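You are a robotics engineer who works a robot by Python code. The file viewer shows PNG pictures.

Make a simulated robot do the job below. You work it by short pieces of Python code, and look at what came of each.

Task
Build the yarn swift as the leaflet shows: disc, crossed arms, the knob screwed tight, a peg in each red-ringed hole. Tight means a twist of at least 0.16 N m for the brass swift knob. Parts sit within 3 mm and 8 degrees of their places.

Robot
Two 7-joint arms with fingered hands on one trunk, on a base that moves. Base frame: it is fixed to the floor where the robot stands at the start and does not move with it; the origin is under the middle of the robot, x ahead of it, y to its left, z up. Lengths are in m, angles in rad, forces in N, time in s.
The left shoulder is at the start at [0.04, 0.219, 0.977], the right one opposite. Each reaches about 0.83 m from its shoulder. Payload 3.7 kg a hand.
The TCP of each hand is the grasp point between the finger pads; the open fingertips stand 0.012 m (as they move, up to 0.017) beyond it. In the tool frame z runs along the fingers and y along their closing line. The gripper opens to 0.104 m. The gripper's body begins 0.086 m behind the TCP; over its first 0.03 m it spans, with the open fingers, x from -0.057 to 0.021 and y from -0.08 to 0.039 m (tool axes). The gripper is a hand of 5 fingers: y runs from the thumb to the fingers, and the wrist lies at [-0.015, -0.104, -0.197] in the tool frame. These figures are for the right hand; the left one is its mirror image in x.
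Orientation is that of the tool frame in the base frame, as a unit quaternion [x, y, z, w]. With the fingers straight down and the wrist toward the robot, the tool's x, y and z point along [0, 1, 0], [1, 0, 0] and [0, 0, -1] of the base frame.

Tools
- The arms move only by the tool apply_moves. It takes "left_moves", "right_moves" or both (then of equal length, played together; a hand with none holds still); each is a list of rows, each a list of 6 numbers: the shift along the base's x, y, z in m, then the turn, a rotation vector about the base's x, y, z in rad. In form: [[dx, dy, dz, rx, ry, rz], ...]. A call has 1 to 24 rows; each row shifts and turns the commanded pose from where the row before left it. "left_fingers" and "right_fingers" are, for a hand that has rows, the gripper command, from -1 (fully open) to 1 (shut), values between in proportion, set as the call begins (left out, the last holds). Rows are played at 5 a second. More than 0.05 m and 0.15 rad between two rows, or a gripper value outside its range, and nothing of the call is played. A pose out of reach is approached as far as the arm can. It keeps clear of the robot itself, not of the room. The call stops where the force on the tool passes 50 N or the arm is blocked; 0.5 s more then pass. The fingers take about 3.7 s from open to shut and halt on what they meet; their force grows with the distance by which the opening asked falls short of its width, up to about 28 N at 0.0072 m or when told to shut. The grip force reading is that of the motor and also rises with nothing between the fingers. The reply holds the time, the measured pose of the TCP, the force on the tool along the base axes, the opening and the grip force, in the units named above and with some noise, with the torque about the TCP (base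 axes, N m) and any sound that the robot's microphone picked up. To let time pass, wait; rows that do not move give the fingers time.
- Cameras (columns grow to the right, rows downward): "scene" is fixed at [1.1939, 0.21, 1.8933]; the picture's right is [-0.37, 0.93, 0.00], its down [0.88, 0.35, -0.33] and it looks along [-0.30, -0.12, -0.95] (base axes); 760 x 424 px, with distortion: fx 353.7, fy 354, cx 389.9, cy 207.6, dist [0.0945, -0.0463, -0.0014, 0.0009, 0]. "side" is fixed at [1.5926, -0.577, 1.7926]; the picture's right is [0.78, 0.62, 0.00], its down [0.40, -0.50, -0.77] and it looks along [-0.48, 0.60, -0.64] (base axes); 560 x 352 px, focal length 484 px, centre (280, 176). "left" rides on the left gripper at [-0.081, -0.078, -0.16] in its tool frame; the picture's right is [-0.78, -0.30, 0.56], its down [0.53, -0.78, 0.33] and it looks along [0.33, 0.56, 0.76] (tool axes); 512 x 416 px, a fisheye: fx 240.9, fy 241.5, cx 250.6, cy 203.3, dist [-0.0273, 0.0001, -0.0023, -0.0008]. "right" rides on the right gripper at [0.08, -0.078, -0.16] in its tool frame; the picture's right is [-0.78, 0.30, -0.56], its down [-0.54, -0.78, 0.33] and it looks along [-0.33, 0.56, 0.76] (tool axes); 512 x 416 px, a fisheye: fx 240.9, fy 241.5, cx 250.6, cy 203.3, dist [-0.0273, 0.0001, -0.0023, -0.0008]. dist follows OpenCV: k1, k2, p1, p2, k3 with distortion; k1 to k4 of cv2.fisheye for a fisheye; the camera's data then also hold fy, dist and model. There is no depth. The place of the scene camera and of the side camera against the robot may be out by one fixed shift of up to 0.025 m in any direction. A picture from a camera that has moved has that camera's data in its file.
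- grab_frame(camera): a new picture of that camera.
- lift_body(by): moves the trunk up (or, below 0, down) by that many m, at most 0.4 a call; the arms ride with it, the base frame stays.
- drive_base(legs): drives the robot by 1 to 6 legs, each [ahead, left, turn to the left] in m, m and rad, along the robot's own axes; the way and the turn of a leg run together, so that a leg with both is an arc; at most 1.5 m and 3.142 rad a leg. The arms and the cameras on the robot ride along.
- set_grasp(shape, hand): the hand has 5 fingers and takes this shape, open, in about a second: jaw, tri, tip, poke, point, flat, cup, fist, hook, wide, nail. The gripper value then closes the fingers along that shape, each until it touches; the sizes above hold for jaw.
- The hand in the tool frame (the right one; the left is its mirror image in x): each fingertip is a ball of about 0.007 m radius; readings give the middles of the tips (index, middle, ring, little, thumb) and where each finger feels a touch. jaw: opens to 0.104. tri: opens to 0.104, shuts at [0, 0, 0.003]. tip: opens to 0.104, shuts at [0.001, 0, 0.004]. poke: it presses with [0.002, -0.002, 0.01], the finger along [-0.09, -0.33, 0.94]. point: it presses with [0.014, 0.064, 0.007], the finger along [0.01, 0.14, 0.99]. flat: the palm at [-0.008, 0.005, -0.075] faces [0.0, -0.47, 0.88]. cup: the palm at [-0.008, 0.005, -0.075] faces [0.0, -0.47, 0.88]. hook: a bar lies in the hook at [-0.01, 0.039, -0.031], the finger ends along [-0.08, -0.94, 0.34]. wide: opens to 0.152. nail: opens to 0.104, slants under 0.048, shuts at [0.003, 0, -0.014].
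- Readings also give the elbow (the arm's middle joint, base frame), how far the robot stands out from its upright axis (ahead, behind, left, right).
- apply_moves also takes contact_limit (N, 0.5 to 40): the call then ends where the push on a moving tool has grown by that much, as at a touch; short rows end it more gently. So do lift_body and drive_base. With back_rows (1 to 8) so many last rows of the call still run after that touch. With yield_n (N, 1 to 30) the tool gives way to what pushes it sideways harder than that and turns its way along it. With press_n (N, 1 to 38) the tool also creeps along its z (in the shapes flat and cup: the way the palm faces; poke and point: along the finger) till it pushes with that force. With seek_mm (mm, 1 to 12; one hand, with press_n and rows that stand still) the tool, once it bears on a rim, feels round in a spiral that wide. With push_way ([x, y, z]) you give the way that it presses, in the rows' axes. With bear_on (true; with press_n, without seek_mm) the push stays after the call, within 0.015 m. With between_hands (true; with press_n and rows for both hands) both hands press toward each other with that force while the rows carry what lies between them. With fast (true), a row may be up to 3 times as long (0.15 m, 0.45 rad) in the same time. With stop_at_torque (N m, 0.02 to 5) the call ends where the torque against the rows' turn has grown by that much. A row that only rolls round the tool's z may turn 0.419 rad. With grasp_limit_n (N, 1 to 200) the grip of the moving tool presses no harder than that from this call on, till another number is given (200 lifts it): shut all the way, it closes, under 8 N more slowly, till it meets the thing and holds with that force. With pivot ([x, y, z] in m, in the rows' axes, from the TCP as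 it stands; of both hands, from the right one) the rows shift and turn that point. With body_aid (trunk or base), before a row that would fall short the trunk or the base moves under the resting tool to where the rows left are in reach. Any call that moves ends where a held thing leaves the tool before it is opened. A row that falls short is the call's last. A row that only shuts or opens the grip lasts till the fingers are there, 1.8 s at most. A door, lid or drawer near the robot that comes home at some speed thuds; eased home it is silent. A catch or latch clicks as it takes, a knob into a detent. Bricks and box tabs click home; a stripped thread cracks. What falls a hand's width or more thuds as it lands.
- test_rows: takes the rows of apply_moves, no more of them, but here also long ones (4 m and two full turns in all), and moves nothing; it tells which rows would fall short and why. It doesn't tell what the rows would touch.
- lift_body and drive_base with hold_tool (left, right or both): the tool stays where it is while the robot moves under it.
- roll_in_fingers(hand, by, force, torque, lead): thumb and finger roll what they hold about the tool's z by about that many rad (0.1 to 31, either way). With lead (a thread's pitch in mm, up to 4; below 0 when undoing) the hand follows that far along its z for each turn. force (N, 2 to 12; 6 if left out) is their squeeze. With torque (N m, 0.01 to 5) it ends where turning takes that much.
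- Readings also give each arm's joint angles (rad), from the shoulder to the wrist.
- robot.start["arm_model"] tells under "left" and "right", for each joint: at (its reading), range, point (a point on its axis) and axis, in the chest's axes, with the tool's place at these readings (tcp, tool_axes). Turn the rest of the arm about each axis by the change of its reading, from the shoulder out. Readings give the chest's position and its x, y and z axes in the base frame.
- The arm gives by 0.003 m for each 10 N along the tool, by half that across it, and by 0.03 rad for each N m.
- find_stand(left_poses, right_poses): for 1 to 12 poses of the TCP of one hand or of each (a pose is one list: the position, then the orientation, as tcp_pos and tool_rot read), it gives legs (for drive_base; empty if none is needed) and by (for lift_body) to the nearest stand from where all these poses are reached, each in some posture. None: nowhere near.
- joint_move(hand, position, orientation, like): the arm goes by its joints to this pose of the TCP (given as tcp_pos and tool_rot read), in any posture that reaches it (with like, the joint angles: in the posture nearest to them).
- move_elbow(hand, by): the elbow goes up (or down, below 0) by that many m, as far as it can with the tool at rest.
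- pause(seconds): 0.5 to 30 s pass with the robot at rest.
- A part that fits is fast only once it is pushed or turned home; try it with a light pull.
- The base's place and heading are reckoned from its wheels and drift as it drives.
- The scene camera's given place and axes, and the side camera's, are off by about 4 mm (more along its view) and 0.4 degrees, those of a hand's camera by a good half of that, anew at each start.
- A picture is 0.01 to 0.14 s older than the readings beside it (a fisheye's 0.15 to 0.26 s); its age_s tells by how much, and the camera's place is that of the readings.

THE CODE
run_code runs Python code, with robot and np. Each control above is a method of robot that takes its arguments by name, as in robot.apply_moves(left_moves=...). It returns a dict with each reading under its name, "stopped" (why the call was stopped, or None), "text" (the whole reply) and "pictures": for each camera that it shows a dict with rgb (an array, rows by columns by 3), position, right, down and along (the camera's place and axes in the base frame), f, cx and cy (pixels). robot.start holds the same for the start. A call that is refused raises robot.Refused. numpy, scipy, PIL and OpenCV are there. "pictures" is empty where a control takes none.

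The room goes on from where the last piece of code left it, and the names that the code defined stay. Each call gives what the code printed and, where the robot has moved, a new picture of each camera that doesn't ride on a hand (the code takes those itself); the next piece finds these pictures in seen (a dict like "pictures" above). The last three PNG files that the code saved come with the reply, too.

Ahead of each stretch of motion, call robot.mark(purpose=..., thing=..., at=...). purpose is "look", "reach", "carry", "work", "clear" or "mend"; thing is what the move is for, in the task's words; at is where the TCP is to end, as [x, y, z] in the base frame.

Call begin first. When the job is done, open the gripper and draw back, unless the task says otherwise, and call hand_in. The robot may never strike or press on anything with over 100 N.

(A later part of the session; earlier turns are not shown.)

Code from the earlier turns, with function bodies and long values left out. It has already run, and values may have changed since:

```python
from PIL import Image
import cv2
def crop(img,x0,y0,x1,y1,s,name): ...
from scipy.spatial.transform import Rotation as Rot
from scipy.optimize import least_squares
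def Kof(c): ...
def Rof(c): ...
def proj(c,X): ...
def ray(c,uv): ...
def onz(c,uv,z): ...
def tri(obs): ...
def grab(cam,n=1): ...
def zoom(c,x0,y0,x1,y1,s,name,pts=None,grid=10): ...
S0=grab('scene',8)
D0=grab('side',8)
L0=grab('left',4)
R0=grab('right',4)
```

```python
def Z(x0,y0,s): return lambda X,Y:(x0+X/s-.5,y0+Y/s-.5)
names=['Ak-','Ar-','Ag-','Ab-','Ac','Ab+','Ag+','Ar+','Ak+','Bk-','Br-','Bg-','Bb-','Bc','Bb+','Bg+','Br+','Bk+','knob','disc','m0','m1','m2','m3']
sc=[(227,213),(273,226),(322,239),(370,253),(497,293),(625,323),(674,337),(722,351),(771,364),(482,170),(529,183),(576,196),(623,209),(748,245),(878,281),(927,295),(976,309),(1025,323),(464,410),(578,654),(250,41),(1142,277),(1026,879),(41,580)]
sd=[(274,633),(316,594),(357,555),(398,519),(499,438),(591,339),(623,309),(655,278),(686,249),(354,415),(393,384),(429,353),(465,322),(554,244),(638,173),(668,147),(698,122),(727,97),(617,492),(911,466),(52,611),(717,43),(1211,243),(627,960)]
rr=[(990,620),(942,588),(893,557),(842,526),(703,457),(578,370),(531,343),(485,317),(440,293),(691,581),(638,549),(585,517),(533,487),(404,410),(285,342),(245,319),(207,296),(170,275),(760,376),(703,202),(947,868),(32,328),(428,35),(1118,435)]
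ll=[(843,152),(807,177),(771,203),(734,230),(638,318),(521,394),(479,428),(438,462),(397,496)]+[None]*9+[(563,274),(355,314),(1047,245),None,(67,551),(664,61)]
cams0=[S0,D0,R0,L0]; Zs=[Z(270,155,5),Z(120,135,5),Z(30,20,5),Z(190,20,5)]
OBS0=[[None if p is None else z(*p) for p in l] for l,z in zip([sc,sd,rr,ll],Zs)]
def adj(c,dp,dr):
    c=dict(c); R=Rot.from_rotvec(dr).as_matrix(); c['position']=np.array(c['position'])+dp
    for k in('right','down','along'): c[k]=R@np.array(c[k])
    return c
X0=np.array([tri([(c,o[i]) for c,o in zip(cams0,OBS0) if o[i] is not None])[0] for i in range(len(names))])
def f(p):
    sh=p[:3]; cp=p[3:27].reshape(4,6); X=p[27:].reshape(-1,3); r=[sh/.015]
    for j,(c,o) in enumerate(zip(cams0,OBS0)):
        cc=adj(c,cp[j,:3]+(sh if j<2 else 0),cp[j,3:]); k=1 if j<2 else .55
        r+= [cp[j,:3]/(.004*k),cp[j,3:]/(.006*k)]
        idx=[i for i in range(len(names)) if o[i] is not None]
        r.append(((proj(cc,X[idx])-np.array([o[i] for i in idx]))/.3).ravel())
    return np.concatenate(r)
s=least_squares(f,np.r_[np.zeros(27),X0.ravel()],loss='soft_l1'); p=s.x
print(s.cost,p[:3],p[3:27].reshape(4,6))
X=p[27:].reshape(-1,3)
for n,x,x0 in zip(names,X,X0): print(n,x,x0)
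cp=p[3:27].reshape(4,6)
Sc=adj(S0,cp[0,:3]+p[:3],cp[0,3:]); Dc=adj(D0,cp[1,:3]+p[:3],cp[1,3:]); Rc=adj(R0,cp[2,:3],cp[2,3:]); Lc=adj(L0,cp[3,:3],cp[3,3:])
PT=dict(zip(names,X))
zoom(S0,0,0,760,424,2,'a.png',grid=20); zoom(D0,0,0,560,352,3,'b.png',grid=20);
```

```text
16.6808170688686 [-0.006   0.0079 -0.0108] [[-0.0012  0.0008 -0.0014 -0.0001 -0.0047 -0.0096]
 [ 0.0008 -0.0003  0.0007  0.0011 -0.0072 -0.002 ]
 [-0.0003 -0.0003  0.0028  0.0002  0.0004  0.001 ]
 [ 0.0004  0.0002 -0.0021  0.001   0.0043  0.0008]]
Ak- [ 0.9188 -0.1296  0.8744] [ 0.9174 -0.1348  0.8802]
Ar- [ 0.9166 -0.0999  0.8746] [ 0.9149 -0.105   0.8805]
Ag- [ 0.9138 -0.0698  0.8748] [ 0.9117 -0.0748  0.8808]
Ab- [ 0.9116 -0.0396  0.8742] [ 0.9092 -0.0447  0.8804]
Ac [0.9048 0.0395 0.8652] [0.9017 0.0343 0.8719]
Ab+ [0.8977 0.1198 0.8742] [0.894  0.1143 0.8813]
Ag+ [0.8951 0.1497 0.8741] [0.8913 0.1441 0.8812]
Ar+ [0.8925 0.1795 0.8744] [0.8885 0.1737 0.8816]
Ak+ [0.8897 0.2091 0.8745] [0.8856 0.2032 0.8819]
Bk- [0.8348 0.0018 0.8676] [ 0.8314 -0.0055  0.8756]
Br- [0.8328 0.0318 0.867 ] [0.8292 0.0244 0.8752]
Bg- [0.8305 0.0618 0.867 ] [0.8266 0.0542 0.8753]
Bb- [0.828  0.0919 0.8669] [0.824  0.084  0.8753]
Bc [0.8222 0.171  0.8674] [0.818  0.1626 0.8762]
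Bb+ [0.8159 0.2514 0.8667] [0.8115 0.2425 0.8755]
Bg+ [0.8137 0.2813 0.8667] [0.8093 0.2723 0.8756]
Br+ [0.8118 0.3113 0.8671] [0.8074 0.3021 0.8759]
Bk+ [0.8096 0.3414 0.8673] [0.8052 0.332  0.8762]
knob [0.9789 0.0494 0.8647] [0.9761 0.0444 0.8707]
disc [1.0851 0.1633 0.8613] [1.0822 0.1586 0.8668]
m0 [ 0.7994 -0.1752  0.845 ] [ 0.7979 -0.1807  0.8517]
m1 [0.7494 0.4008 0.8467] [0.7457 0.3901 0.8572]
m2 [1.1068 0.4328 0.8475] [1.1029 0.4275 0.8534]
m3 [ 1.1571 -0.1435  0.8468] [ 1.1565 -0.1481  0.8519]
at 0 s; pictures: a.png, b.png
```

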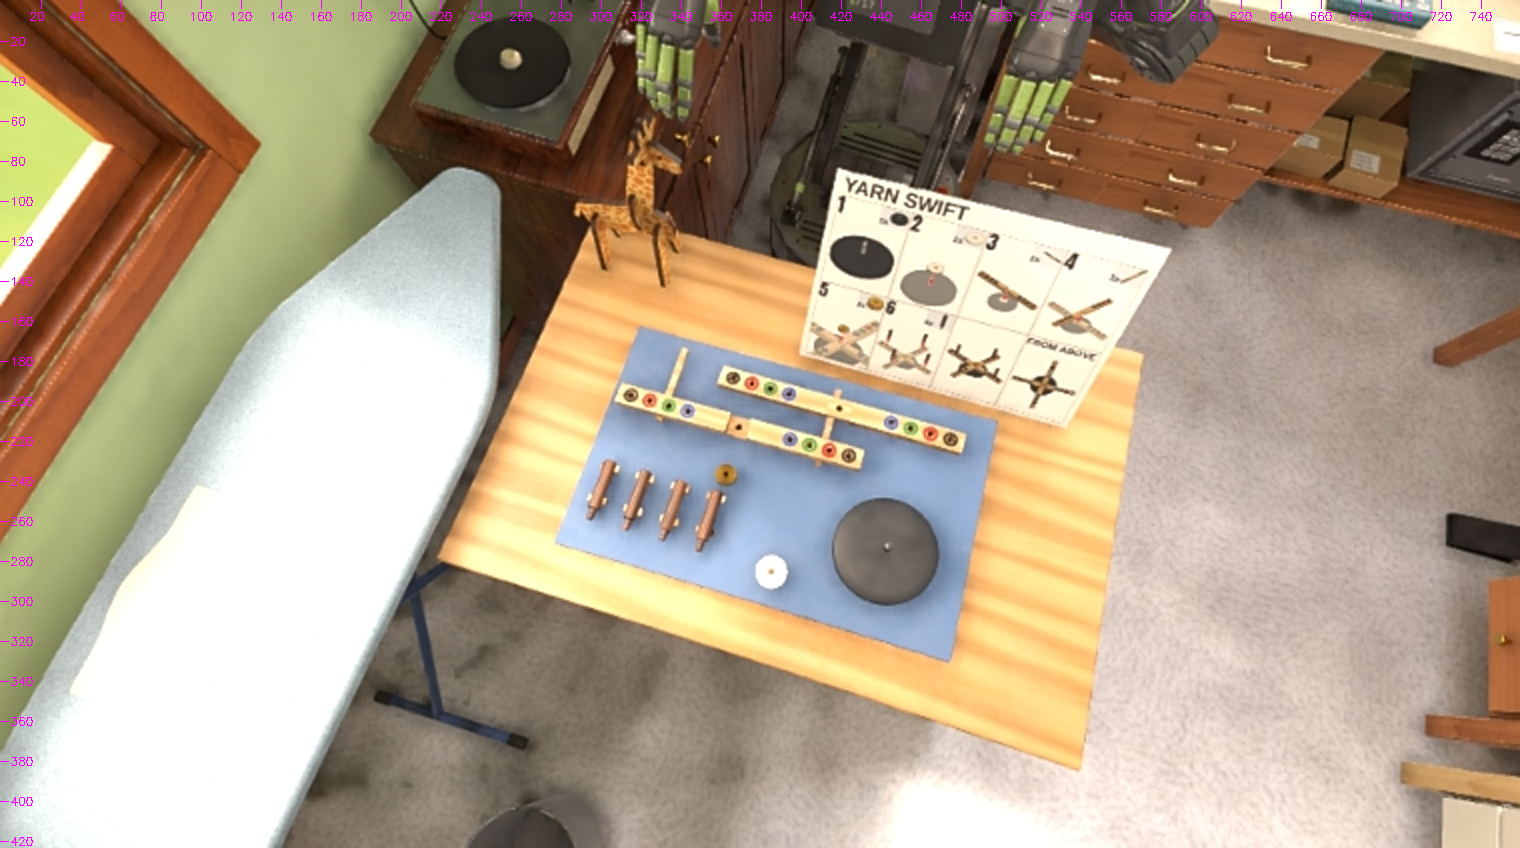

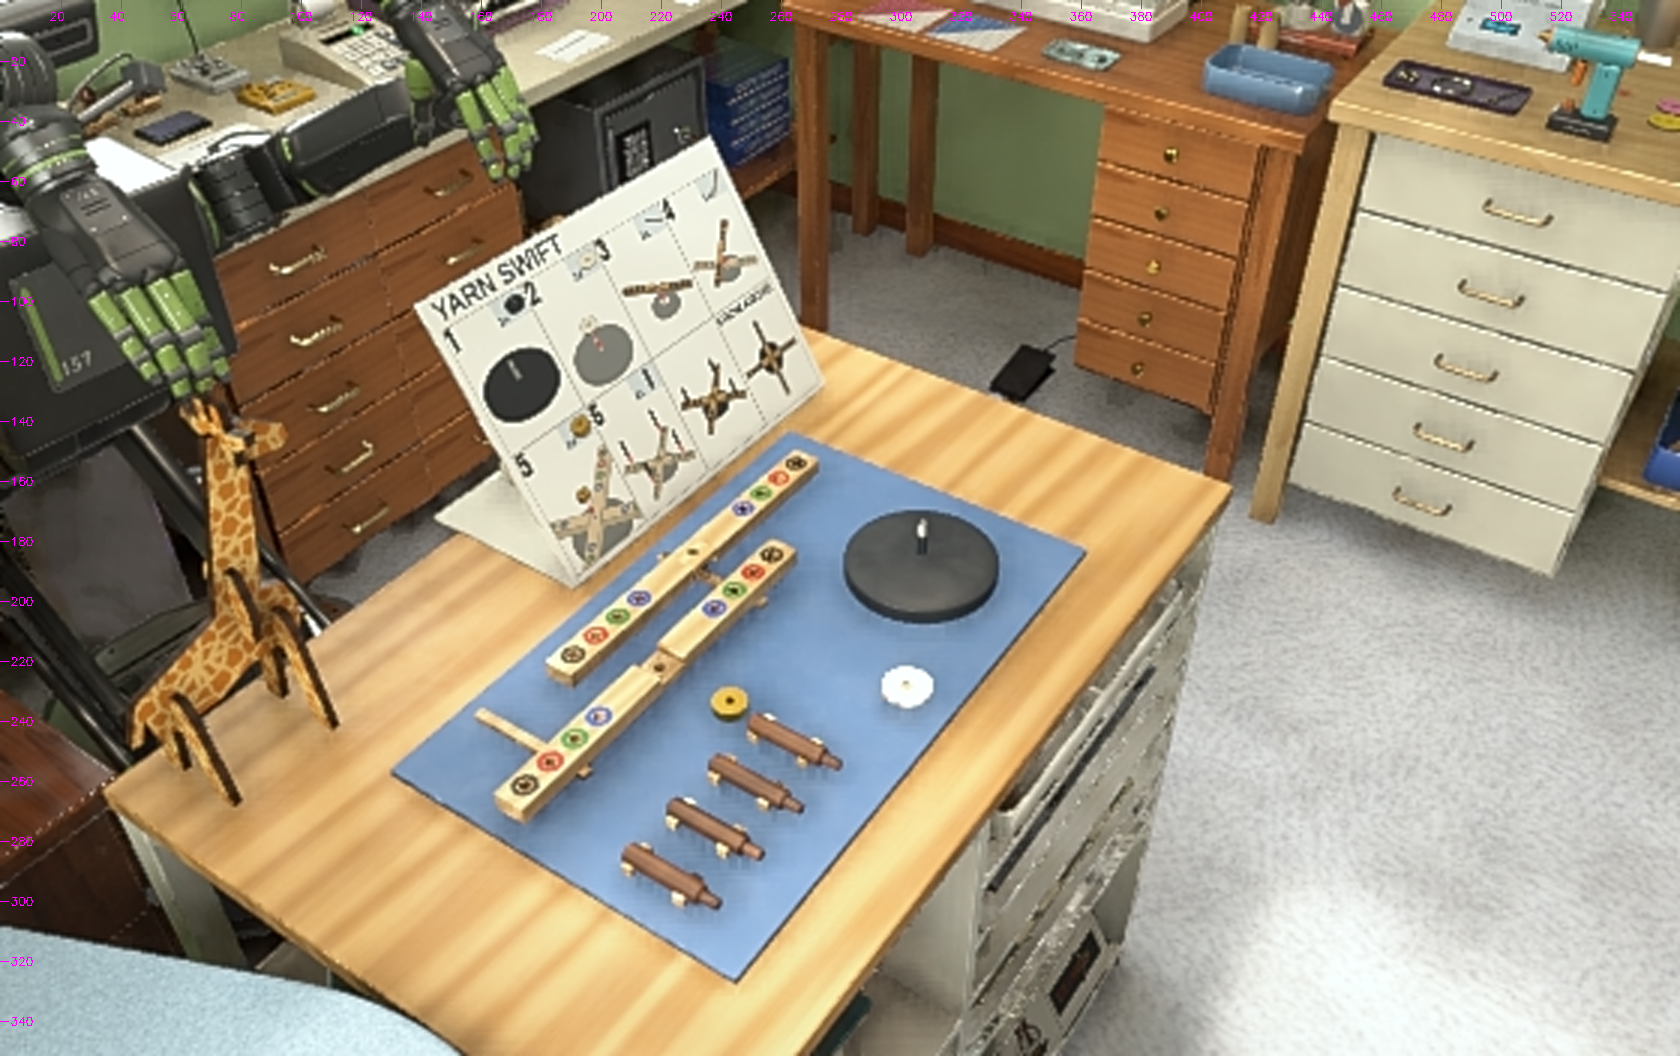

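```python
zs=Z(0,0,2); zd=Z(0,0,3); zr=Z(0,0,2)
zt=0.8445
for n,p_ in dict(t_fr=(438,557),t_fl=(1080,769),t_nl=(1143,355)).items(): print(n,onz(Sc,zs(*p_),zt))
for n,p_ in dict(t_nr=(105,792),t_fl=(1231,485)).items(): print(n,onz(Dc,zd(*p_),zt))
print('leaf TL',tri([(Sc,zs(837,168)),(Dc,zd(415,305)),(Rc,zr(238,293)),(Lc,zr(701,148))]))
print('leaf TR',tri([(Sc,zs(1171,249)),(Dc,zd(711,136))]))
print('leaf BL',tri([(Sc,zs(800,354)),(Dc,zd(574,586))]))
print('leaf BR',tri([(Sc,zs(1066,427)),(Dc,zd(826,385))]))
print('giraffe top',tri([(Sc,zs(648,120)),(Dc,zd(200,403))]), 'nose',tri([(Sc,zs(682,168)),(Dc,zd(286,433))]))
print('giraffe feet',onz(Sc,zs(663,286),zt),onz(Sc,zs(605,269),zt))
print('floor things')
for n,p_ in dict(drawersL=(1210,226),drawersL2=(985,185),leg=(1437,360),pedal=(1448,530),odesk=(1490,580),odesk2=(1490,710),oleg=(1428,725),wleg=(1403,773),wdraw=(1443,800),iron1=(525,743),iron2=(380,695),bin=(550,800)).items(): print(n,onz(Sc,zs(*p_),0))
for n,p_ in dict(pedal=(1010,400),odraw=(1075,368),oleg=(1215,478),wleg=(1262,520),wdraw=(1290,482),wdraw2=(1553,575)).items(): print(n,onz(Dc,zd(*p_),0))
z5s=Z(270,155,5); z5d=Z(120,135,5); z5r=Z(30,20,5); z5l=Z(190,20,5)
print('spindle top',tri([(Sc,z5s(869,591)),(Dc,z5d(937,194)),(Rc,z5r(468,92)),(Lc,z5l(180,465))]))
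print('spindle bottom',tri([(Dc,z5d(937,246)),(Rc,z5r(456,136)),(Lc,z5l(212,496))]))
for a,b in [((125,520),(597,831)),((215,547),(669,748)),((304,572),(735,672)),((397,600),(799,599))]:
    print('peg tip',tri([(Sc,z5s(*a)),(Dc,z5d(*b))]))
for a,b in [((175,378),(446,742)),((264,402),(520,666)),((353,428),(590,593)),((440,453),(655,526))]:
    print('peg end',tri([(Sc,z5s(*a)),(Dc,z5d(*b))]))
```

```text
t_fr [ 1.2326 -0.2891  0.8445]
t_fl [1.169  0.6231 0.8445]
t_nl [0.5633 0.58   0.8445]
t_nr [ 0.6337 -0.3362  0.8445]
t_fl [1.1681 0.6213 0.8445]
leaf TL (array([0.6071, 0.0506, 1.1003]), [np.float64(0.019880482050010626), np.float64(0.016866406233858138), np.float64(0.044172408049505014), np.float64(0.012804575932486429)])
leaf TR (array([0.571 , 0.4892, 1.1055]), [np.float64(0.0005123724563121601), np.float64(0.000512372456312101)])
leaf BL (array([0.7504, 0.0808, 0.8451]), [np.float64(0.0006825961782928918), np.float64(0.0006825961782927778)])
leaf BR (array([0.7195, 0.501 , 0.8417]), [np.float64(0.0006052170190159461), np.float64(0.0006052170190160033)])
giraffe top (array([ 0.6537, -0.1658,  1.1509]), [np.float64(0.0006035010762739848), np.float64(0.0006035010762740564)]) nose (array([ 0.6735, -0.1179,  1.1056]), [np.float64(0.0017505111299756853), np.float64(0.0017505111299755984)])
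giraffe feet [ 0.7187 -0.1714  0.8445] [ 0.7249 -0.2726  0.8445]
floor things
drawersL [-0.4228  0.9626  0.    ]
drawersL2 [-0.3384  0.3034  0.    ]
leg [-0.2045  1.6077 -0.    ]
pedal [0.27  1.678 0.   ]
odesk [0.3624 1.7843 0.    ]
odesk2 [0.6761 1.8072 0.    ]
oleg [0.7621 1.6752 0.    ]
wleg [0.8883 1.6321 0.    ]
wdraw [0.9132 1.7225 0.    ]
iron1 [ 1.5779 -0.287   0.    ]
iron2 [ 1.604  -0.6615  0.    ]
bin [ 1.6625 -0.1758  0.    ]
pedal [ 0.286   1.6627 -0.    ]
odraw [0.3296 1.8562 0.    ]
oleg [0.7553 1.6936 0.    ]
wleg [0.8878 1.6315 0.    ]
wdraw [ 0.8779  1.7762 -0.    ]
wdraw2 [1.3795 1.8238 0.    ]
spindle top (array([0.9987, 0.3026, 0.9091]), [np.float64(0.003532151180341648), np.float64(0.002647021270820998), np.float64(0.0014468787777315352), np.float64(0.0009668660070185573)])
spindle bottom (array([0.9994, 0.3037, 0.8741]), [np.float64(0.0010535656717936717), np.float64(0.0005441431717443409), np.float64(0.001539160225204117)])
peg tip (array([ 1.1085, -0.1089,  0.8598]), [np.float64(0.000432000363198745), np.float64(0.00043200036319869094)])
peg tip (array([ 1.1042, -0.0539,  0.8606]), [np.float64(0.00025123191990635956), np.float64(0.0002512319199064681)])
peg tip (array([ 1.0994, -0.0001,  0.8608]), [np.float64(0.0005098533319268108), np.float64(0.0005098533319265494)])
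peg tip (array([1.0947, 0.0556, 0.8602]), [np.float64(0.0002597718287893451), np.float64(0.0002597718287890667)])
peg end (array([ 1.0221, -0.118 ,  0.8632]), [np.float64(0.00023815513194624049), np.float64(0.00023815513194639068)])
peg end (array([ 1.0168, -0.0631,  0.8621]), [np.float64(0.0005818179337755083), np.float64(0.000581817933775213)])
peg end (array([ 1.0123, -0.0079,  0.8622]), [np.float64(0.00038621915479671086), np.float64(0.00038621915479661404)])
peg end (array([1.008 , 0.0459, 0.8625]), [np.float64(0.0005449870473580759), np.float64(0.0005449870473581488)])
at 0 s; pictures: none, as the robot has not moved
```

```python
def ortho(c,z,x0,x1,y0,y1,res):
    xs=np.arange(x1,x0,-res); ys=np.arange(y1,y0,-res)
    XX,YY=np.meshgrid(xs,ys,indexing='ij'); Pn=np.stack([XX.ravel(),YY.ravel(),np.full(XX.size,z)],1)
    uv=proj(c,Pn); d=(Pn-c['position']); cs=d@np.array(c['along'])/np.linalg.norm(d,axis=1)
    uv[cs<(0.3 if c.get('model')=='fisheye' else 0.55)]=-10
    uv=uv.reshape(len(xs),len(ys),2).astype(np.float32)
    return cv2.remap(c['rgb'],uv[...,0],uv[...,1],cv2.INTER_CUBIC)
def gridit(im,x0,x1,y0,y1,res,st):
    im=im.copy()
    for x in np.arange(np.ceil(x0/st)*st,x1,st):
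        r=int(round((x1-x)/res)); cv2.line(im,(0,r),(im.shape[1],r),(255,0,255),1); cv2.putText(im,'x%.2f'%x,(2,r-2),0,.4,(255,255,0),1)
    for y in np.arange(np.ceil(y0/st)*st,y1,st):
        r=int(round((y1-y)/res)); cv2.line(im,(r,0),(r,im.shape[0]),(255,0,255),1); cv2.putText(im,'y%.2f'%y,(r+2,12),0,.4,(255,255,0),1)
    return im
bx=(-0.8,3.2,-1,2.4,0.005)
Image.fromarray(np.hstack([gridit(ortho(c,0,*bx),*bx,.5) for c in (Lc,Rc)])).save('a.png')
Image.fromarray(np.hstack([gridit(ortho(c,0,*bx),*bx,.5) for c in (Sc,Dc)])).save('b.png')
# rectified leaflet
TL=tri([(Sc,zs(837,168)),(Dc,zd(415,305))])[0]; TR=np.array([0.571,0.4892,1.1055]); BL=np.array([0.7504,0.0808,0.8451]); BR=np.array([0.7195,0.501,0.8417]); print(TL)
u,v=np.meshgrid(np.linspace(0,1,1400),np.linspace(0,1,1000))
Pn=(TL*((1-u)*(1-v))[...,None]+TR*(u*(1-v))[...,None]+BL*((1-u)*v)[...,None]+BR*(u*v)[...,None]).reshape(-1,3)
uv=proj(Sc,Pn).reshape(1000,1400,2).astype(np.float32)
Image.fromarray(cv2.remap(Sc['rgb'],uv[...,0],uv[...,1],cv2.INTER_LANCZOS4)).save('c.png')
```

```text
[0.6003 0.0687 1.1055]
at 0 s; pictures: a.png, b.png, c.png
```

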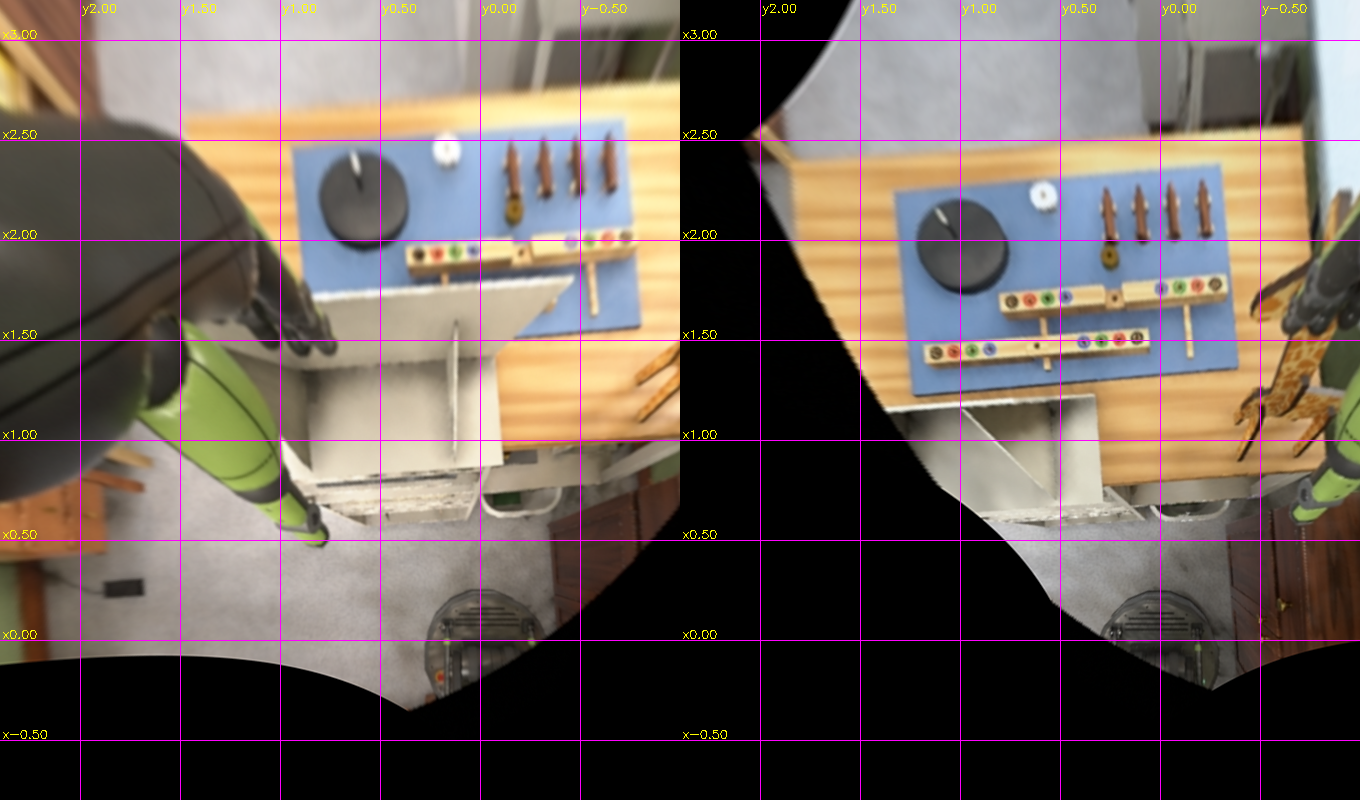

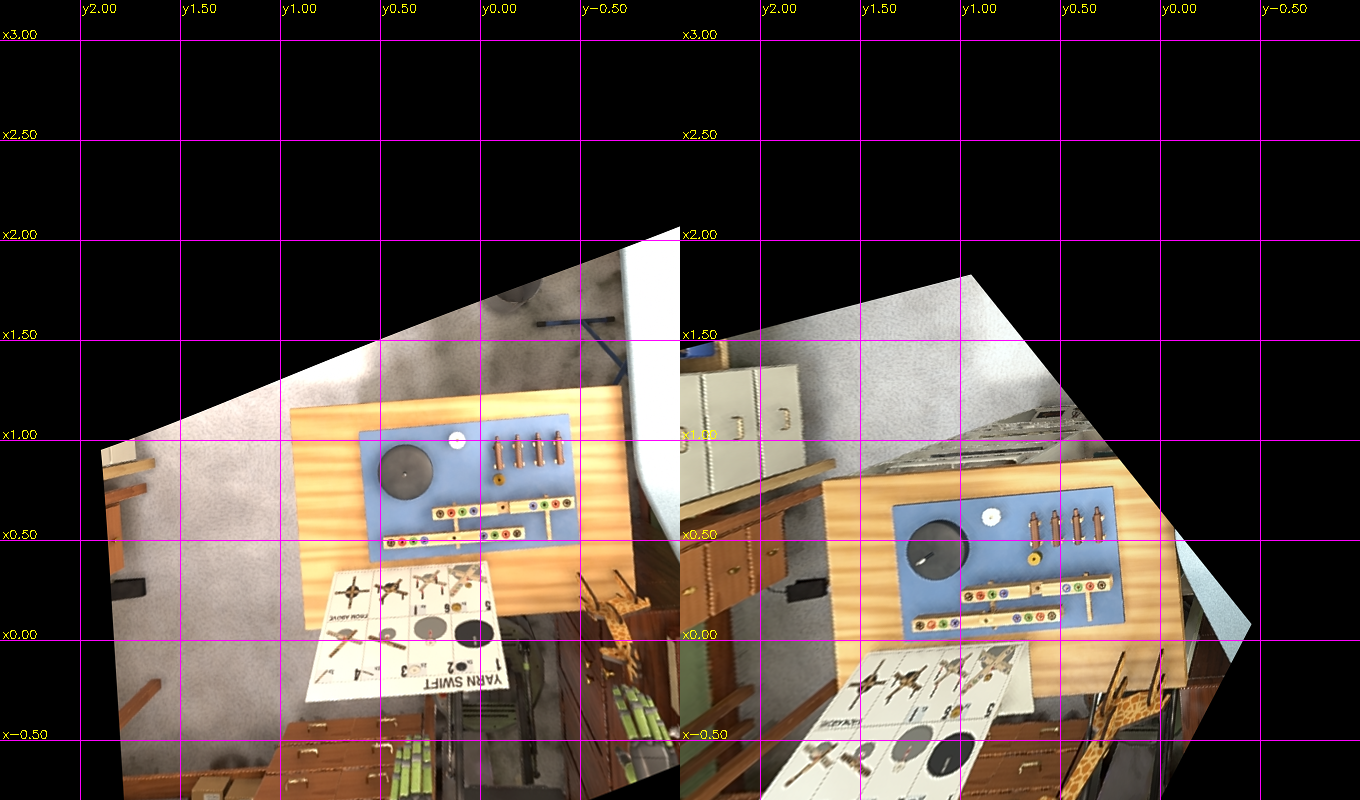

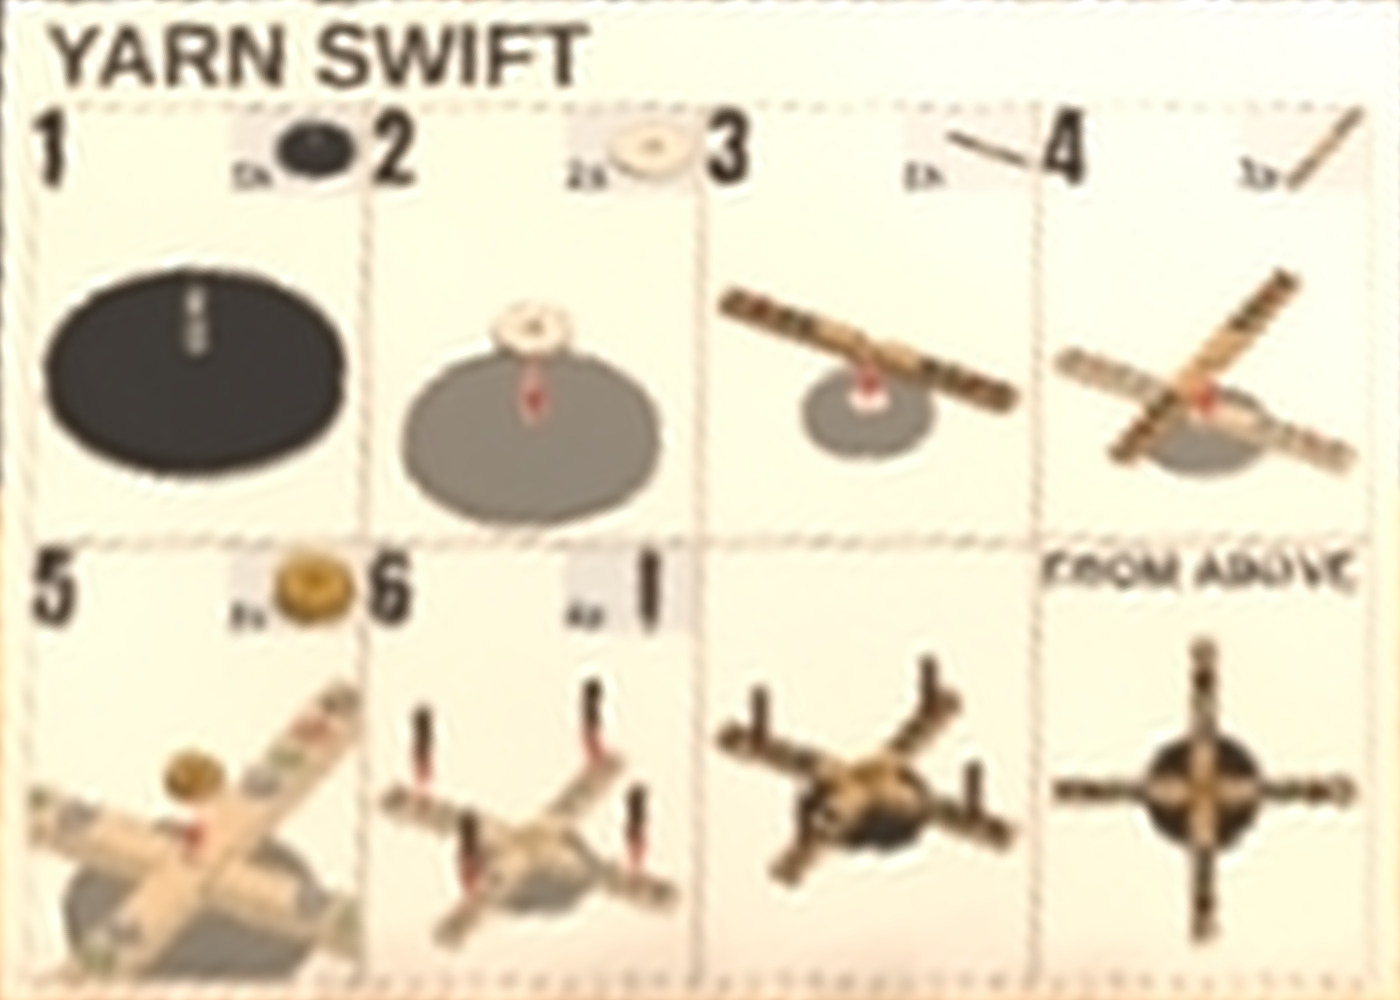

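```python
AM=robot.start['arm_model']
def fk(h,q,full=False):
    m=AM[h]; R=np.eye(3); t=np.zeros(3); pts=[]
    for i in range(7):
        a=np.array(m['axis'][i]); a=a/np.linalg.norm(a); p=np.array(m['point'][i])
        pts.append(R@p+t)
        Ri=Rot.from_rotvec(a*(q[i]-m['at'][i])).as_matrix()
        t=R@(p-Ri@p)+t; R=R@Ri
    T=R@np.array(m['tcp'])+t; A=R@np.array(m['tool_axes']).T
    return (T,A,np.array(pts)) if full else (T,A)
def ik(h,p,A,q0,w=0.01):
    rg=np.array(AM[h]['range']); mid=rg.mean(1); hw=(rg[:,1]-rg[:,0])/2
    def f(q):
        T,B=fk(h,q); return np.r_[(T-p)*10,Rot.from_matrix(B@A.T).as_rotvec()*2,w*((q-mid)/hw)**3*3,w*.5*(q-q0)]
    s=least_squares(f,np.clip(q0,rg[:,0]+1e-3,rg[:,1]-1e-3),bounds=(rg[:,0],rg[:,1]),max_nfev=60)
    return s.x,np.linalg.norm(s.fun[:6]),np.min(np.minimum(s.x-rg[:,0],rg[:,1]-s.x))
Rz=lambda a:Rot.from_rotvec([0,0,a]).as_matrix()
Ry=lambda a:Rot.from_rotvec([0,a,0]).as_matrix()
Rx=lambda a:Rot.from_rotvec([a,0,0]).as_matrix()
DOWN=np.array([[0,1,0],[1,0,0],[0,0,-1.]])
def down(yaw): return Rz(yaw)@DOWN     # yaw = heading of tool y
deg=np.radians
H=np.pi+0.085
def poses():
    o=[('disc',[1.085,0.163,0.86],down(H-.5)),('spin',[1.0,0.303,0.88],down(H-.5)),('A',[0.907,0.005,0.868],down(H)),('Aput',[1.003,0.268,0.89],down(H)),
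       ('B',[0.825,0.136,0.86],down(H)),('Bput',[0.965,0.30,0.89],down(H-np.pi/2)),('knob',[0.979,0.049,0.86],down(H-.5))]
    al=deg(25); A=down(H-np.pi/2)@Ry(-al)
    o+=[('peg1',[1.055,-0.114,0.863],A),('peg4',[1.04,0.05,0.863],A)]
    B=A@Ry(np.pi/2)
    for n,p_ in dict(far=[0.86,0.29],right=[0.988,0.442],near=[1.14,0.315],left=[1.012,0.163]).items():
        o.append((n,p_+[0.94],B))
    return o
print(poses()[7][2],poses()[9][2])
for st in [(1.56,0.30,1.15),(1.56,0.40,1.15),(1.60,0.35,1.2)]:
    print(st); q=np.array(AM['left']['at'])
    for n,p_,A in poses():
        pl=Rz(H).T@(np.array(p_)-np.array(st)); q,e,mg=ik('left',pl,Rz(H).T@A,q)
        print('  %-6s'%n,np.round(q,2),'err %.3f margin %.2f'%(e,mg),'elbow',np.round(fk('left',q,1)[2][3],2))
```

```text
[[-0.903  -0.0849  0.4211]
 [-0.0769  0.9964  0.0359]
 [-0.4226  0.     -0.9063]] [[-0.4211 -0.0849 -0.903 ]
 [-0.0359  0.9964 -0.0769]
 [ 0.9063  0.     -0.4226]]
(1.56, 0.3, 1.15)
  disc   [ 1.12  0.74 -1.32  1.94  0.83 -1.12  0.73] err 0.000 margin 0.57 elbow [ 0.26  0.42 -0.1 ]
  spin   [ 1.28  0.24 -1.4   1.43  0.86 -1.13  0.74] err 0.000 margin 0.64 elbow [ 0.34  0.27 -0.08]
  A      [ 1.22  0.56 -1.19  1.1   0.9  -1.04  0.56] err 0.000 margin 0.96 elbow [ 0.3   0.37 -0.09]
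  Aput   [ 1.4   0.24 -1.54  1.5   0.78 -1.37  1.34] err 0.000 margin 0.64 elbow [ 0.35  0.27 -0.05]
  B      [ 1.38 -0.1  -1.21  0.16  0.96 -0.81  0.34] err 0.059 margin 0.12 elbow [ 0.35  0.17 -0.05]
  Bput   [ 1.34 -0.03 -1.15  0.58  1.66 -1.28 -1.1 ] err 0.001 margin 0.37 elbow [ 0.35  0.19 -0.06]
  knob   [ 1.07  0.71 -1.08  1.42  1.11 -1.01  0.11] err 0.000 margin 0.99 elbow [ 0.26  0.41 -0.11]
  peg1   [ 1.37  0.47 -1.27  0.14  1.84 -1.87 -1.71] err 0.336 margin 0.10 elbow [ 0.33  0.34 -0.05]
  peg4   [ 1.34  0.22 -1.07  0.17  1.74 -1.83 -1.45] err 0.031 margin 0.14 elbow [ 0.35  0.27 -0.06]
  far    [ 1.08  0.2  -1.11  1.2   0.68 -0.49 -0.97] err 0.000 margin 0.60 elbow [ 0.32  0.26 -0.14]
  right  [ 1.08 -0.   -1.36  1.49  0.11 -0.85 -0.27] err 0.000 margin 0.40 elbow [ 0.32  0.2  -0.15]
  near   [ 0.68  0.4  -1.21  2.3  -0.04 -1.17 -0.43] err 0.000 margin 0.22 elbow [ 0.23  0.32 -0.23]
  left   [ 0.81  0.79 -1.02  1.99  0.54 -0.6  -0.72] err 0.000 margin 0.52 elbow [ 0.22  0.43 -0.15]
(1.56, 0.4, 1.15)
  disc   [ 1.03  0.98 -1.2   1.91  1.   -0.99  0.45] err 0.000 margin 0.60 elbow [ 0.21  0.47 -0.09]
  spin   [ 1.22  0.49 -1.3   1.56  0.92 -1.11  0.58] err 0.000 margin 0.89 elbow [ 0.31  0.35 -0.09]
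  A      [ 1.2   0.64 -1.07  0.92  1.03 -0.97  0.25] err 0.000 margin 0.89 elbow [ 0.29  0.39 -0.09]
  Aput   [ 1.33  0.51 -1.45  1.65  0.77 -1.32  1.19] err 0.000 margin 0.68 elbow [ 0.32  0.36 -0.06]
  B      [ 1.38  0.06 -1.1   0.15  1.03 -0.79  0.11] err 0.058 margin 0.12 elbow [ 0.35  0.22 -0.05]
  Bput   [ 1.31  0.2  -1.11  0.72  1.68 -1.36 -1.17] err 0.000 margin 0.60 elbow [ 0.34  0.26 -0.07]
  knob   [ 1.04  0.82 -0.98  1.27  1.31 -1.   -0.21] err 0.000 margin 1.01 elbow [ 0.24  0.44 -0.1 ]
  peg1   [ 1.4   0.59 -1.33  0.13  1.82 -1.82 -1.86] err 0.696 margin 0.10 elbow [ 0.31  0.38 -0.04]
  peg4   [ 1.36  0.36 -1.16  0.14  1.77 -1.86 -1.61] err 0.241 margin 0.10 elbow [ 0.34  0.31 -0.05]
  far    [ 1.02  0.4  -1.    1.28  1.   -0.49 -1.31] err 0.000 margin 0.80 elbow [ 0.3   0.33 -0.14]
  right  [ 0.9   0.25 -1.14  1.73  0.21 -0.84 -0.55] err 0.000 margin 0.65 elbow [ 0.29  0.28 -0.19]
  near   [ 0.55  0.75 -0.99  2.43  0.15 -0.94 -0.51] err 0.001 margin 0.09 elbow [ 0.17  0.42 -0.2 ]
  left   [ 0.83  1.05 -1.02  1.93  0.99 -0.36 -1.06] err 0.000 margin 0.58 elbow [ 0.17  0.49 -0.11]
(1.6, 0.35, 1.2)
  disc   [ 0.97  0.75 -1.21  1.71  0.86 -0.97  0.47] err 0.000 margin 0.80 elbow [ 0.24  0.42 -0.13]
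  spin   [ 1.15  0.26 -1.28  1.24  0.84 -1.01  0.5 ] err 0.000 margin 0.66 elbow [ 0.33  0.28 -0.12]
  A      [ 1.2   0.36 -1.03  0.55  0.96 -0.84  0.15] err 0.000 margin 0.51 elbow [ 0.32  0.32 -0.1 ]
  Aput   [ 1.2   0.28 -1.37  1.34  0.63 -1.26  1.11] err 0.000 margin 0.68 elbow [ 0.33  0.29 -0.11]
  B      [ 1.3  -0.02 -1.28  0.13  1.06 -0.59  0.28] err 0.426 margin 0.10 elbow [ 0.35  0.19 -0.08]
  Bput   [ 1.35 -0.13 -1.06  0.14  1.66 -1.24 -1.46] err 0.160 margin 0.11 elbow [ 0.35  0.16 -0.06]
  knob   [ 1.01  0.59 -0.95  1.05  1.18 -0.94 -0.24] err 0.000 margin 0.99 elbow [ 0.28  0.38 -0.13]
  peg1   [ 1.32  0.5  -1.25  0.13  1.8  -1.68 -1.81] err 0.794 margin 0.10 elbow [ 0.32  0.35 -0.06]
  peg4   [ 1.3   0.27 -1.17  0.13  1.79 -1.67 -1.58] err 0.446 margin 0.10 elbow [ 0.34  0.29 -0.07]
  far    [ 1.11  0.19 -1.19  0.88  1.27 -0.28 -1.53] err 0.000 margin 0.59 elbow [ 0.32  0.26 -0.13]
  right  [ 0.94  0.07 -1.24  1.38  0.11 -0.64 -0.45] err 0.000 margin 0.47 elbow [ 0.3   0.22 -0.18]
  near   [ 0.55  0.55 -1.08  2.17  0.02 -0.85 -0.52] err 0.000 margin 0.35 elbow [ 0.19  0.37 -0.23]
  left   [ 0.86  0.83 -1.14  1.74  0.74 -0.32 -0.91] err 0.000 margin 0.77 elbow [ 0.22  0.44 -0.14]
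at 0 s; pictures: none, as the robot has not moved
```

```python
for st,hh in [((1.52,0.24,1.12),H),((1.52,0.28,1.12),H+.1),((1.51,0.25,1.16),H)]:
    print(st,hh); q=np.array(AM['left']['at'])
    for n,p_,A in poses():
        pl=Rz(hh).T@(np.array(p_)-np.array(st)); q,e,mg=ik('left',pl,Rz(hh).T@A,q)
        print('  %-6s'%n,np.round(q,2),'err %.3f margin %.2f'%(e,mg),'elbow',np.round(fk('left',q,1)[2][3],2))
Q=lambda A:Rot.from_matrix(A).as_quat()
ps=[list(map(float,list(p_)+list(Q(A)))) for n,p_,A in poses()]
print(robot.find_stand(left_poses=ps[:12]))
# desk behind the robot
print(tri([(Sc,zs(1384,47)),(Dc,zd(505,125))]))
for z in (0.75,0.85,0.9): print(onz(Sc,zs(1384,47),z),onz(Sc,zs(1518,78),z),onz(Dc,zd(1333,125),z),onz(Dc,zd(1678,205),z))
zoom(D0,300,150,440,352,5,'a.png'); zoom(L0,380,240,512,416,5,'b.png');zoom(S0,370,0,620,140,5,'c.png');
```

```text
(1.52, 0.24, 1.12) 3.226592653589793
  disc   [ 1.28  0.63 -1.46  2.08  0.8  -1.25  1.  ] err 0.000 margin 0.43 elbow [ 0.3   0.39 -0.07]
  spin   [ 1.4   0.13 -1.5   1.51  0.89 -1.21  0.96] err 0.000 margin 0.53 elbow [ 0.35  0.24 -0.05]
  A      [ 1.31  0.61 -1.34  1.41  0.88 -1.16  0.85] err 0.000 margin 0.85 elbow [ 0.3   0.39 -0.06]
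  Aput   [ 1.55  0.1  -1.66  1.56  0.91 -1.43  1.53] err 0.000 margin 0.50 elbow [ 0.36  0.23 -0.01]
  B      [ 1.38  0.07 -1.37  0.73  0.88 -1.06  0.76] err 0.000 margin 0.47 elbow [ 0.35  0.22 -0.05]
  Bput   [ 1.36 -0.   -1.25  0.87  1.66 -1.21 -0.81] err 0.000 margin 0.40 elbow [ 0.35  0.2  -0.06]
  knob   [ 1.16  0.74 -1.2   1.68  1.03 -1.09  0.42] err 0.000 margin 0.83 elbow [ 0.27  0.42 -0.09]
  peg1   [ 1.35  0.64 -1.36  0.62  2.07 -1.85 -1.38] err 0.001 margin 0.15 elbow [ 0.3   0.39 -0.05]
  peg4   [ 1.3   0.5  -1.29  0.95  2.05 -1.61 -1.  ] err 0.000 margin 0.39 elbow [ 0.32  0.35 -0.07]
  far    [ 1.16  0.15 -1.23  1.35  0.45 -0.63 -0.6 ] err 0.000 margin 0.55 elbow [ 0.33  0.25 -0.12]
  right  [ 1.2  -0.15 -1.47  1.48  0.12 -1.   -0.12] err 0.000 margin 0.25 elbow [ 0.33  0.15 -0.11]
  near   [ 0.76  0.15 -1.33  2.3  -0.12 -1.44 -0.38] err 0.000 margin 0.21 elbow [ 0.26  0.25 -0.23]
  left   [ 0.84  0.67 -1.04  2.16  0.37 -0.86 -0.55] err 0.000 margin 0.35 elbow [ 0.24  0.4  -0.16]
(1.52, 0.28, 1.12) 3.326592653589793
  disc   [ 1.25  0.63 -1.42  2.03  0.86 -1.19  0.84] err 0.000 margin 0.49 elbow [ 0.29  0.39 -0.08]
  spin   [ 1.39  0.12 -1.48  1.5   0.92 -1.17  0.85] err 0.000 margin 0.52 elbow [ 0.35  0.24 -0.05]
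  A      [ 1.31  0.52 -1.3   1.26  0.92 -1.11  0.69] err 0.000 margin 0.90 elbow [ 0.32  0.36 -0.07]
  Aput   [ 1.52  0.1  -1.62  1.56  0.89 -1.4   1.44] err 0.000 margin 0.50 elbow [ 0.36  0.23 -0.01]
  B      [ 1.4  -0.06 -1.35  0.52  0.95 -0.97  0.58] err 0.001 margin 0.34 elbow [ 0.35  0.18 -0.05]
  Bput   [ 1.38 -0.07 -1.25  0.77  1.71 -1.25 -0.94] err 0.001 margin 0.33 elbow [ 0.35  0.18 -0.05]
  knob   [ 1.18  0.66 -1.19  1.56  1.11 -1.06  0.25] err 0.000 margin 0.94 elbow [ 0.28  0.4  -0.09]
  peg1   [ 1.41  0.35 -1.24  0.14  1.81 -1.97 -1.66] err 0.130 margin 0.04 elbow [ 0.34  0.31 -0.04]
  peg4   [ 1.34  0.34 -1.31  0.67  2.03 -1.73 -1.17] err 0.001 margin 0.28 elbow [ 0.34  0.31 -0.06]
  far    [ 1.17  0.12 -1.24  1.3   0.59 -0.57 -0.75] err 0.000 margin 0.52 elbow [ 0.33  0.24 -0.12]
  right  [ 1.18 -0.14 -1.46  1.53  0.15 -0.94 -0.18] err 0.000 margin 0.27 elbow [ 0.33  0.16 -0.12]
  near   [ 0.82  0.24 -1.36  2.34 -0.02 -1.34 -0.35] err 0.000 margin 0.17 elbow [ 0.27  0.27 -0.21]
  left   [ 0.89  0.68 -1.07  2.09  0.52 -0.74 -0.66] err 0.000 margin 0.42 elbow [ 0.25  0.4  -0.15]
(1.51, 0.25, 1.16) 3.226592653589793
  disc   [ 1.11  0.66 -1.42  2.09  0.68 -1.23  0.96] err 0.000 margin 0.42 elbow [ 0.27  0.4  -0.11]
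  spin   [ 1.28  0.16 -1.48  1.55  0.77 -1.2   0.96] err 0.000 margin 0.56 elbow [ 0.34  0.25 -0.09]
  A      [ 1.19  0.64 -1.28  1.42  0.8  -1.12  0.85] err 0.000 margin 0.89 elbow [ 0.29  0.39 -0.09]
  Aput   [ 1.43  0.14 -1.64  1.6   0.78 -1.45  1.55] err 0.000 margin 0.54 elbow [ 0.35  0.24 -0.05]
  B      [ 1.3   0.11 -1.35  0.79  0.8  -1.02  0.8 ] err 0.000 margin 0.51 elbow [ 0.35  0.23 -0.08]
  Bput   [ 1.28  0.04 -1.24  0.95  1.6  -1.17 -0.81] err 0.000 margin 0.45 elbow [ 0.34  0.21 -0.09]
  knob   [ 1.02  0.75 -1.14  1.69  0.96 -1.04  0.39] err 0.000 margin 0.83 elbow [ 0.25  0.42 -0.12]
  peg1   [ 1.27  0.64 -1.31  0.59  2.02 -1.83 -1.45] err 0.001 margin 0.18 elbow [ 0.29  0.39 -0.07]
  peg4   [ 1.21  0.52 -1.28  0.96  2.01 -1.58 -1.05] err 0.000 margin 0.43 elbow [ 0.31  0.36 -0.09]
  far    [ 1.04  0.17 -1.19  1.38  0.36 -0.6  -0.62] err 0.000 margin 0.58 elbow [ 0.31  0.26 -0.15]
  right  [ 1.05 -0.12 -1.45  1.51 -0.01 -0.98 -0.15] err 0.000 margin 0.28 elbow [ 0.31  0.16 -0.15]
  near   [ 0.5   0.19 -1.27  2.3  -0.25 -1.29 -0.52] err 0.000 margin 0.22 elbow [ 0.2   0.26 -0.27]
  left   [ 0.67  0.68 -0.98  2.15  0.3  -0.79 -0.62] err 0.000 margin 0.36 elbow [ 0.21  0.4  -0.19]
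{'stopped': None, 'text': 'legs: None\nby: None', 'legs': None, 'by': None, 'pictures': {}}
(array([-0.3305,  0.9162,  0.7113]), [np.float64(0.005005497872138523), np.float64(0.005005497872138673)])
[-0.2875  0.893   0.75  ] [-0.3017  1.1387  0.75  ] [0.8108 1.731  0.75  ] [1.3379 1.7966 0.75  ]
[-0.1571  0.8334  0.85  ] [-0.1701  1.0574  0.85  ] [0.886  1.5082 0.85  ] [1.362  1.5675 0.85  ]
[-0.092   0.8036  0.9   ] [-0.1043  1.0167  0.9   ] [0.9236 1.3968 0.9   ] [1.3741 1.4529 0.9   ]
at 0 s; pictures: scene, side, a.png, b.png, c.png
```

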